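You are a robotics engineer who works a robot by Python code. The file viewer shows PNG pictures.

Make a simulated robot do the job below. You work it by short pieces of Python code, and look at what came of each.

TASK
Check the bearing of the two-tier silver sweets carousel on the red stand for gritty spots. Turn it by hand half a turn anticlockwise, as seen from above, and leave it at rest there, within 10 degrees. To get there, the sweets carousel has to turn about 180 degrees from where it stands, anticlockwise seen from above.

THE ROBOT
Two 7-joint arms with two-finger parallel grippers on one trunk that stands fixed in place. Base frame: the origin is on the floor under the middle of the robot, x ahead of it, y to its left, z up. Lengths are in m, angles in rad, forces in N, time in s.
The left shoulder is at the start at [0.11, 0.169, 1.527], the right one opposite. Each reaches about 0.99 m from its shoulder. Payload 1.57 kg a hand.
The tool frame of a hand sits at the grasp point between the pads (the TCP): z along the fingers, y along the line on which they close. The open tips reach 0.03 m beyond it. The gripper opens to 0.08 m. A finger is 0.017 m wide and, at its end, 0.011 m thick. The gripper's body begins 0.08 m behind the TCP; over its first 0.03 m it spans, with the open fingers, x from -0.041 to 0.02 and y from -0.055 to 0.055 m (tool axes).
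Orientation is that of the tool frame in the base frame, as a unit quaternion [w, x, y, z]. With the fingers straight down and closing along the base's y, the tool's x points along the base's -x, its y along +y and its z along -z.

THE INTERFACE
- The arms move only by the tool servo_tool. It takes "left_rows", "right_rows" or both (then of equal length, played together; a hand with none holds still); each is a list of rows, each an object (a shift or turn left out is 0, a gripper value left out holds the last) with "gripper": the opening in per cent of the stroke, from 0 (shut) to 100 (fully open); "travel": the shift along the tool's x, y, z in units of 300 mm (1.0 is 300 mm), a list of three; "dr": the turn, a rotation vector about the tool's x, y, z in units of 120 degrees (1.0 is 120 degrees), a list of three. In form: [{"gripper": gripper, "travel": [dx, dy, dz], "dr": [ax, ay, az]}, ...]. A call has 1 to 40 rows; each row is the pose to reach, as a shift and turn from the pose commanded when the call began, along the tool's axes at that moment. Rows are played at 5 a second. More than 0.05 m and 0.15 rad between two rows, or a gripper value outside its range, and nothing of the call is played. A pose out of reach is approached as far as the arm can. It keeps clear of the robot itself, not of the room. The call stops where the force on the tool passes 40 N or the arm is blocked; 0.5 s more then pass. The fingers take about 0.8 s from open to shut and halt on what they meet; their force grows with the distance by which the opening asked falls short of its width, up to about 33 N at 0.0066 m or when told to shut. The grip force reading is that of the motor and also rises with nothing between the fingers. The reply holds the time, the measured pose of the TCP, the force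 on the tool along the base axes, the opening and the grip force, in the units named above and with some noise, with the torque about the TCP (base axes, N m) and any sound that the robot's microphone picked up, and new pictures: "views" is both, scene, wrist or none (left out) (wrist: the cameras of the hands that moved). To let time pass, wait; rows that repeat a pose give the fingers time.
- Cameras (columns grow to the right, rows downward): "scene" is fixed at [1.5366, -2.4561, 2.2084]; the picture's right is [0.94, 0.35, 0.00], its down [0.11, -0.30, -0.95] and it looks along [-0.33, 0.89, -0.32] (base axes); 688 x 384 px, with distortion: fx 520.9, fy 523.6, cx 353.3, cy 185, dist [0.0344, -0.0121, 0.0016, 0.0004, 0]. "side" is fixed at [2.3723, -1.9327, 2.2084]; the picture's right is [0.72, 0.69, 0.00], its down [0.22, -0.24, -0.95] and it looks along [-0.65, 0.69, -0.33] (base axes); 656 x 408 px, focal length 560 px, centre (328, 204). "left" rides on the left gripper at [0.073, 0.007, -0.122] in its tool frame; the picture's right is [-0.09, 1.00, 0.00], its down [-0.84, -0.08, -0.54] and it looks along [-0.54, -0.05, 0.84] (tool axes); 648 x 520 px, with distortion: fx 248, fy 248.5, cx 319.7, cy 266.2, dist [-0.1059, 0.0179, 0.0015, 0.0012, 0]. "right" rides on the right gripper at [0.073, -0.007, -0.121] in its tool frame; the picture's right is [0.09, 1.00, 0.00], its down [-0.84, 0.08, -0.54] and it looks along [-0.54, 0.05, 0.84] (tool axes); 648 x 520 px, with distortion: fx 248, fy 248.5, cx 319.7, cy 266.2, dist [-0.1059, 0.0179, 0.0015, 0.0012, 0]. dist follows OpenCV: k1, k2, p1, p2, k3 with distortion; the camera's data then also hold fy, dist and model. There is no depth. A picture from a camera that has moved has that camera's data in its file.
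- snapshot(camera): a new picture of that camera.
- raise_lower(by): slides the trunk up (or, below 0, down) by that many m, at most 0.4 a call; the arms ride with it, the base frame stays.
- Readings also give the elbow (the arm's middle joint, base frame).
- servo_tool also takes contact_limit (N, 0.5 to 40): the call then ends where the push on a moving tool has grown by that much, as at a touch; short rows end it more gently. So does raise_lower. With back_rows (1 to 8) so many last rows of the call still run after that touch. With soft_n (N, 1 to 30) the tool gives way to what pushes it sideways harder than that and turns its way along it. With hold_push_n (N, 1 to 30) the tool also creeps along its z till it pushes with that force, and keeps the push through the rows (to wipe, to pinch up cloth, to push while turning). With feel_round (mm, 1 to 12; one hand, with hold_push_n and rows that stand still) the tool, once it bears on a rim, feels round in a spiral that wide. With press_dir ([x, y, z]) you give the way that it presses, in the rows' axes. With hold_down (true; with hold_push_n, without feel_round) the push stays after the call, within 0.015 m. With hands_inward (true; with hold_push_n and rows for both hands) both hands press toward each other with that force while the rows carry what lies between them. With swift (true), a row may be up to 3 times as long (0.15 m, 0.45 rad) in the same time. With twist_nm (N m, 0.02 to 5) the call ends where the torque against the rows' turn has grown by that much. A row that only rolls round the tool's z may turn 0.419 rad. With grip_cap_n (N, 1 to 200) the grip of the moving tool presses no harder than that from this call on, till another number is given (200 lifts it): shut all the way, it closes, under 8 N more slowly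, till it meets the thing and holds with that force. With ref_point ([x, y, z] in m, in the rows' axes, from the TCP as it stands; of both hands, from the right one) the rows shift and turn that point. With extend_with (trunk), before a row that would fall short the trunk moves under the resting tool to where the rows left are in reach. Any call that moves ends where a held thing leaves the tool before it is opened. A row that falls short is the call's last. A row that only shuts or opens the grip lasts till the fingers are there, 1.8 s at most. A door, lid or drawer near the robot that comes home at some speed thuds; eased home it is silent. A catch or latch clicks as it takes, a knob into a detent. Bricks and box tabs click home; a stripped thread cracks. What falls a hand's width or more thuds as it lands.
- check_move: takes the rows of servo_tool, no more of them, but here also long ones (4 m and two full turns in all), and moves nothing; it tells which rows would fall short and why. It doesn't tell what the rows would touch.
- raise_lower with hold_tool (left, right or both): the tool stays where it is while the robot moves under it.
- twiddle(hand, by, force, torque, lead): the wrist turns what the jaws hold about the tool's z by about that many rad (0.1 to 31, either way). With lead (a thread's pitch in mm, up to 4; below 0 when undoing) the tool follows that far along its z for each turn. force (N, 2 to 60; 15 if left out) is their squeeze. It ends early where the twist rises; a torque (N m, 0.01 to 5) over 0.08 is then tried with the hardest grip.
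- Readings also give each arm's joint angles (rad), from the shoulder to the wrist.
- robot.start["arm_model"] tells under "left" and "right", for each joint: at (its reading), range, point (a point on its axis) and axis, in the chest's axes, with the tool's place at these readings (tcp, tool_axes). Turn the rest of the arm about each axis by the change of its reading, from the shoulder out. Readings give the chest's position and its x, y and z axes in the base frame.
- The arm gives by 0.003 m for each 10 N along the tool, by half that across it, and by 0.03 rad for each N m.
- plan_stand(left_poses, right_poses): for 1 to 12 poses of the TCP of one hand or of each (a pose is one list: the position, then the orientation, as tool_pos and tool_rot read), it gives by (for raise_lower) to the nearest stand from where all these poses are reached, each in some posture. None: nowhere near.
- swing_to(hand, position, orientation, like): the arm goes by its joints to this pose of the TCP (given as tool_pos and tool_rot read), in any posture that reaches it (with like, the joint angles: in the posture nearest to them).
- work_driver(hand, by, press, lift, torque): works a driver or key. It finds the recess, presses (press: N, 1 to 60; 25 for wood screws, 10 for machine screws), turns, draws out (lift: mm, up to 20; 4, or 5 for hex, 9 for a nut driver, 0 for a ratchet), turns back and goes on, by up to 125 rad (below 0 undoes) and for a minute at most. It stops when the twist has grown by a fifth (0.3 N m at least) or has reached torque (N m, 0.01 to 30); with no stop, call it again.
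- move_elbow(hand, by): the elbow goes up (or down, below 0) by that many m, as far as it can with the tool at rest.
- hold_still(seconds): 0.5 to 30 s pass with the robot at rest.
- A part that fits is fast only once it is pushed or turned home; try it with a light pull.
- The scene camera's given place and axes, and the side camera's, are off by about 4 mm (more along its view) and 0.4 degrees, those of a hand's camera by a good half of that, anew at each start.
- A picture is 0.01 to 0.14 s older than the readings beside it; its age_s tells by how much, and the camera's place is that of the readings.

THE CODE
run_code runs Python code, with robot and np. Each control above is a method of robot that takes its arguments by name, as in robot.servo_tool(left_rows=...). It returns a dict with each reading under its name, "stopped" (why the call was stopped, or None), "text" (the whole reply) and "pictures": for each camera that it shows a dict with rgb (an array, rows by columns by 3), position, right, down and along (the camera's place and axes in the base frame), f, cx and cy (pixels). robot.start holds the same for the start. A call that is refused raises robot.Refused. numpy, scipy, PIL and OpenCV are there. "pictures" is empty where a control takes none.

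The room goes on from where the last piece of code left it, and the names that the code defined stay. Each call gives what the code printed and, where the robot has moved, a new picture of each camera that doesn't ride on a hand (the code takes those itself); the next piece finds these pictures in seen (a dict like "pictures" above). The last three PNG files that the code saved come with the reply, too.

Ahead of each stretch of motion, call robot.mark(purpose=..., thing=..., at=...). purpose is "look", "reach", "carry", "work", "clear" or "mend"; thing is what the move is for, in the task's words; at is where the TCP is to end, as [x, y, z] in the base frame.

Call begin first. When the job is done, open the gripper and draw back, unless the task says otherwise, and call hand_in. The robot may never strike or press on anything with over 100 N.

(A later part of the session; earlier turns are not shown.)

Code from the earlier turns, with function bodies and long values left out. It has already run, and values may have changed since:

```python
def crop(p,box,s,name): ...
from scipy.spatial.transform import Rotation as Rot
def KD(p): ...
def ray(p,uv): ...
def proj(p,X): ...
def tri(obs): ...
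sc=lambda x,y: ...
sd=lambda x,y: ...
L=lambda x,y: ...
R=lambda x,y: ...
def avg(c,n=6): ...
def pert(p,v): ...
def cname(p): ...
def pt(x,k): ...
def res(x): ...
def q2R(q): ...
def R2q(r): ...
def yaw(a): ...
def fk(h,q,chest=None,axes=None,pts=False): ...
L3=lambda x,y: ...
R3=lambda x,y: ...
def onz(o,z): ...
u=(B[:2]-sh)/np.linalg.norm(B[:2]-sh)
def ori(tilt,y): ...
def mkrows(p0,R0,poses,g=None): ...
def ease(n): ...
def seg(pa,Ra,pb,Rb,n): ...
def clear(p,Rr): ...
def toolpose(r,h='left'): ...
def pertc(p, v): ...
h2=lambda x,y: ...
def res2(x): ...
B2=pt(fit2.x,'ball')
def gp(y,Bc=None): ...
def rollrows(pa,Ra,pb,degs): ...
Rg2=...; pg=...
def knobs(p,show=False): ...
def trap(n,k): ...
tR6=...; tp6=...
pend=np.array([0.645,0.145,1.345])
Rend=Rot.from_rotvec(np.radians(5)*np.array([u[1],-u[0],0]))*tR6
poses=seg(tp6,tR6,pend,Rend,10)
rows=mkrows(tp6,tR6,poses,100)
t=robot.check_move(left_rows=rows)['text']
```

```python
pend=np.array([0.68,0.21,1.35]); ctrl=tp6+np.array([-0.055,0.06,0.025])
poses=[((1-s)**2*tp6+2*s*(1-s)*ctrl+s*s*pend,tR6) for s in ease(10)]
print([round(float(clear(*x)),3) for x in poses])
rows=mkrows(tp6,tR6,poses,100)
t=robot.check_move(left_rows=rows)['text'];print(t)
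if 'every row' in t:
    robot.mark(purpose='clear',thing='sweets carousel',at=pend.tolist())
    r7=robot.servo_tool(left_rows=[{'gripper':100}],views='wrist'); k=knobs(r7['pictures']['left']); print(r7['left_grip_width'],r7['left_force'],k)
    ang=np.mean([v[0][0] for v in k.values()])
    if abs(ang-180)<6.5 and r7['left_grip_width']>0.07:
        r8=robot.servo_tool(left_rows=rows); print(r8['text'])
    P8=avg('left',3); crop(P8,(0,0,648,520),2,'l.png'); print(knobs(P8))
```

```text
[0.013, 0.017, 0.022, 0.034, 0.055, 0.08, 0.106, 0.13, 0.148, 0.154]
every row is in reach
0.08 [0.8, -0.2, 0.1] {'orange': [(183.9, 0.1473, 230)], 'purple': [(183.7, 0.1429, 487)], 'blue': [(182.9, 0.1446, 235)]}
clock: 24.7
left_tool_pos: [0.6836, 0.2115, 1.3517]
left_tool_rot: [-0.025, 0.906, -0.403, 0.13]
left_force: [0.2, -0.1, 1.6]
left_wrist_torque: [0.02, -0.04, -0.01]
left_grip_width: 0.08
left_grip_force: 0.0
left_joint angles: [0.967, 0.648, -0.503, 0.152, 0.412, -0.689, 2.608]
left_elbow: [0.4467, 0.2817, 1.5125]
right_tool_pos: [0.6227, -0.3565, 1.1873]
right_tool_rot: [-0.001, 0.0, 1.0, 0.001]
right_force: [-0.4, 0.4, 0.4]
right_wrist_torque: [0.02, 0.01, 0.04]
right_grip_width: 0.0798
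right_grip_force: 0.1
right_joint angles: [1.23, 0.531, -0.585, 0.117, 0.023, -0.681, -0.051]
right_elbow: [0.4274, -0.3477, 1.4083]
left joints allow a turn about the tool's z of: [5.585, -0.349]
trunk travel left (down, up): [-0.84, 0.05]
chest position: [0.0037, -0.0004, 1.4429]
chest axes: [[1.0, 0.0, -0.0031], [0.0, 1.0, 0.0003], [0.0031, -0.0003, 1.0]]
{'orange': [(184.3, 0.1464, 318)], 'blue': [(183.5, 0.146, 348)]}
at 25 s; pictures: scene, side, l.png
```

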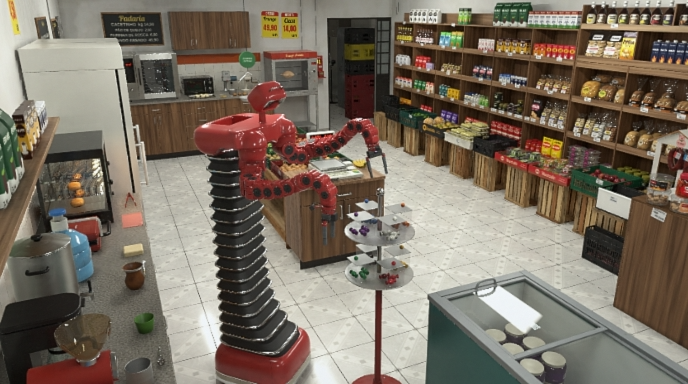

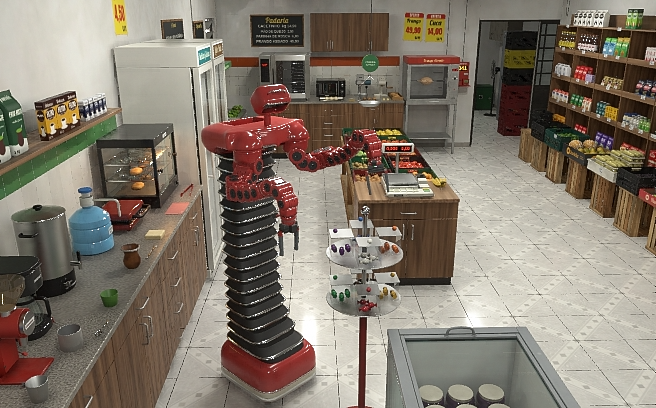

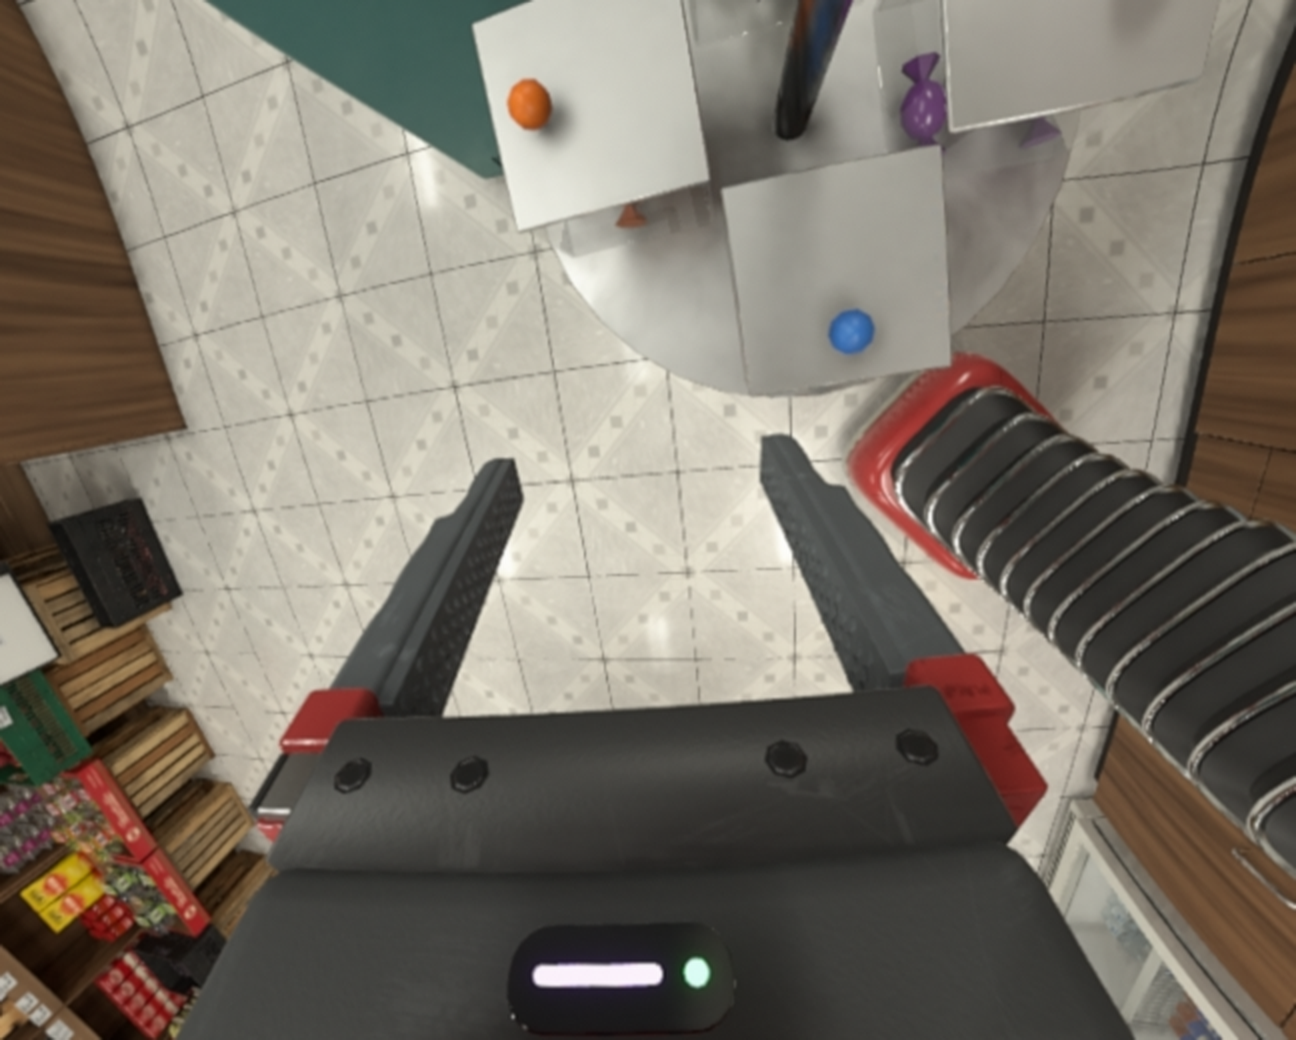

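Request:
hand_in()

```text
Handed in.
```

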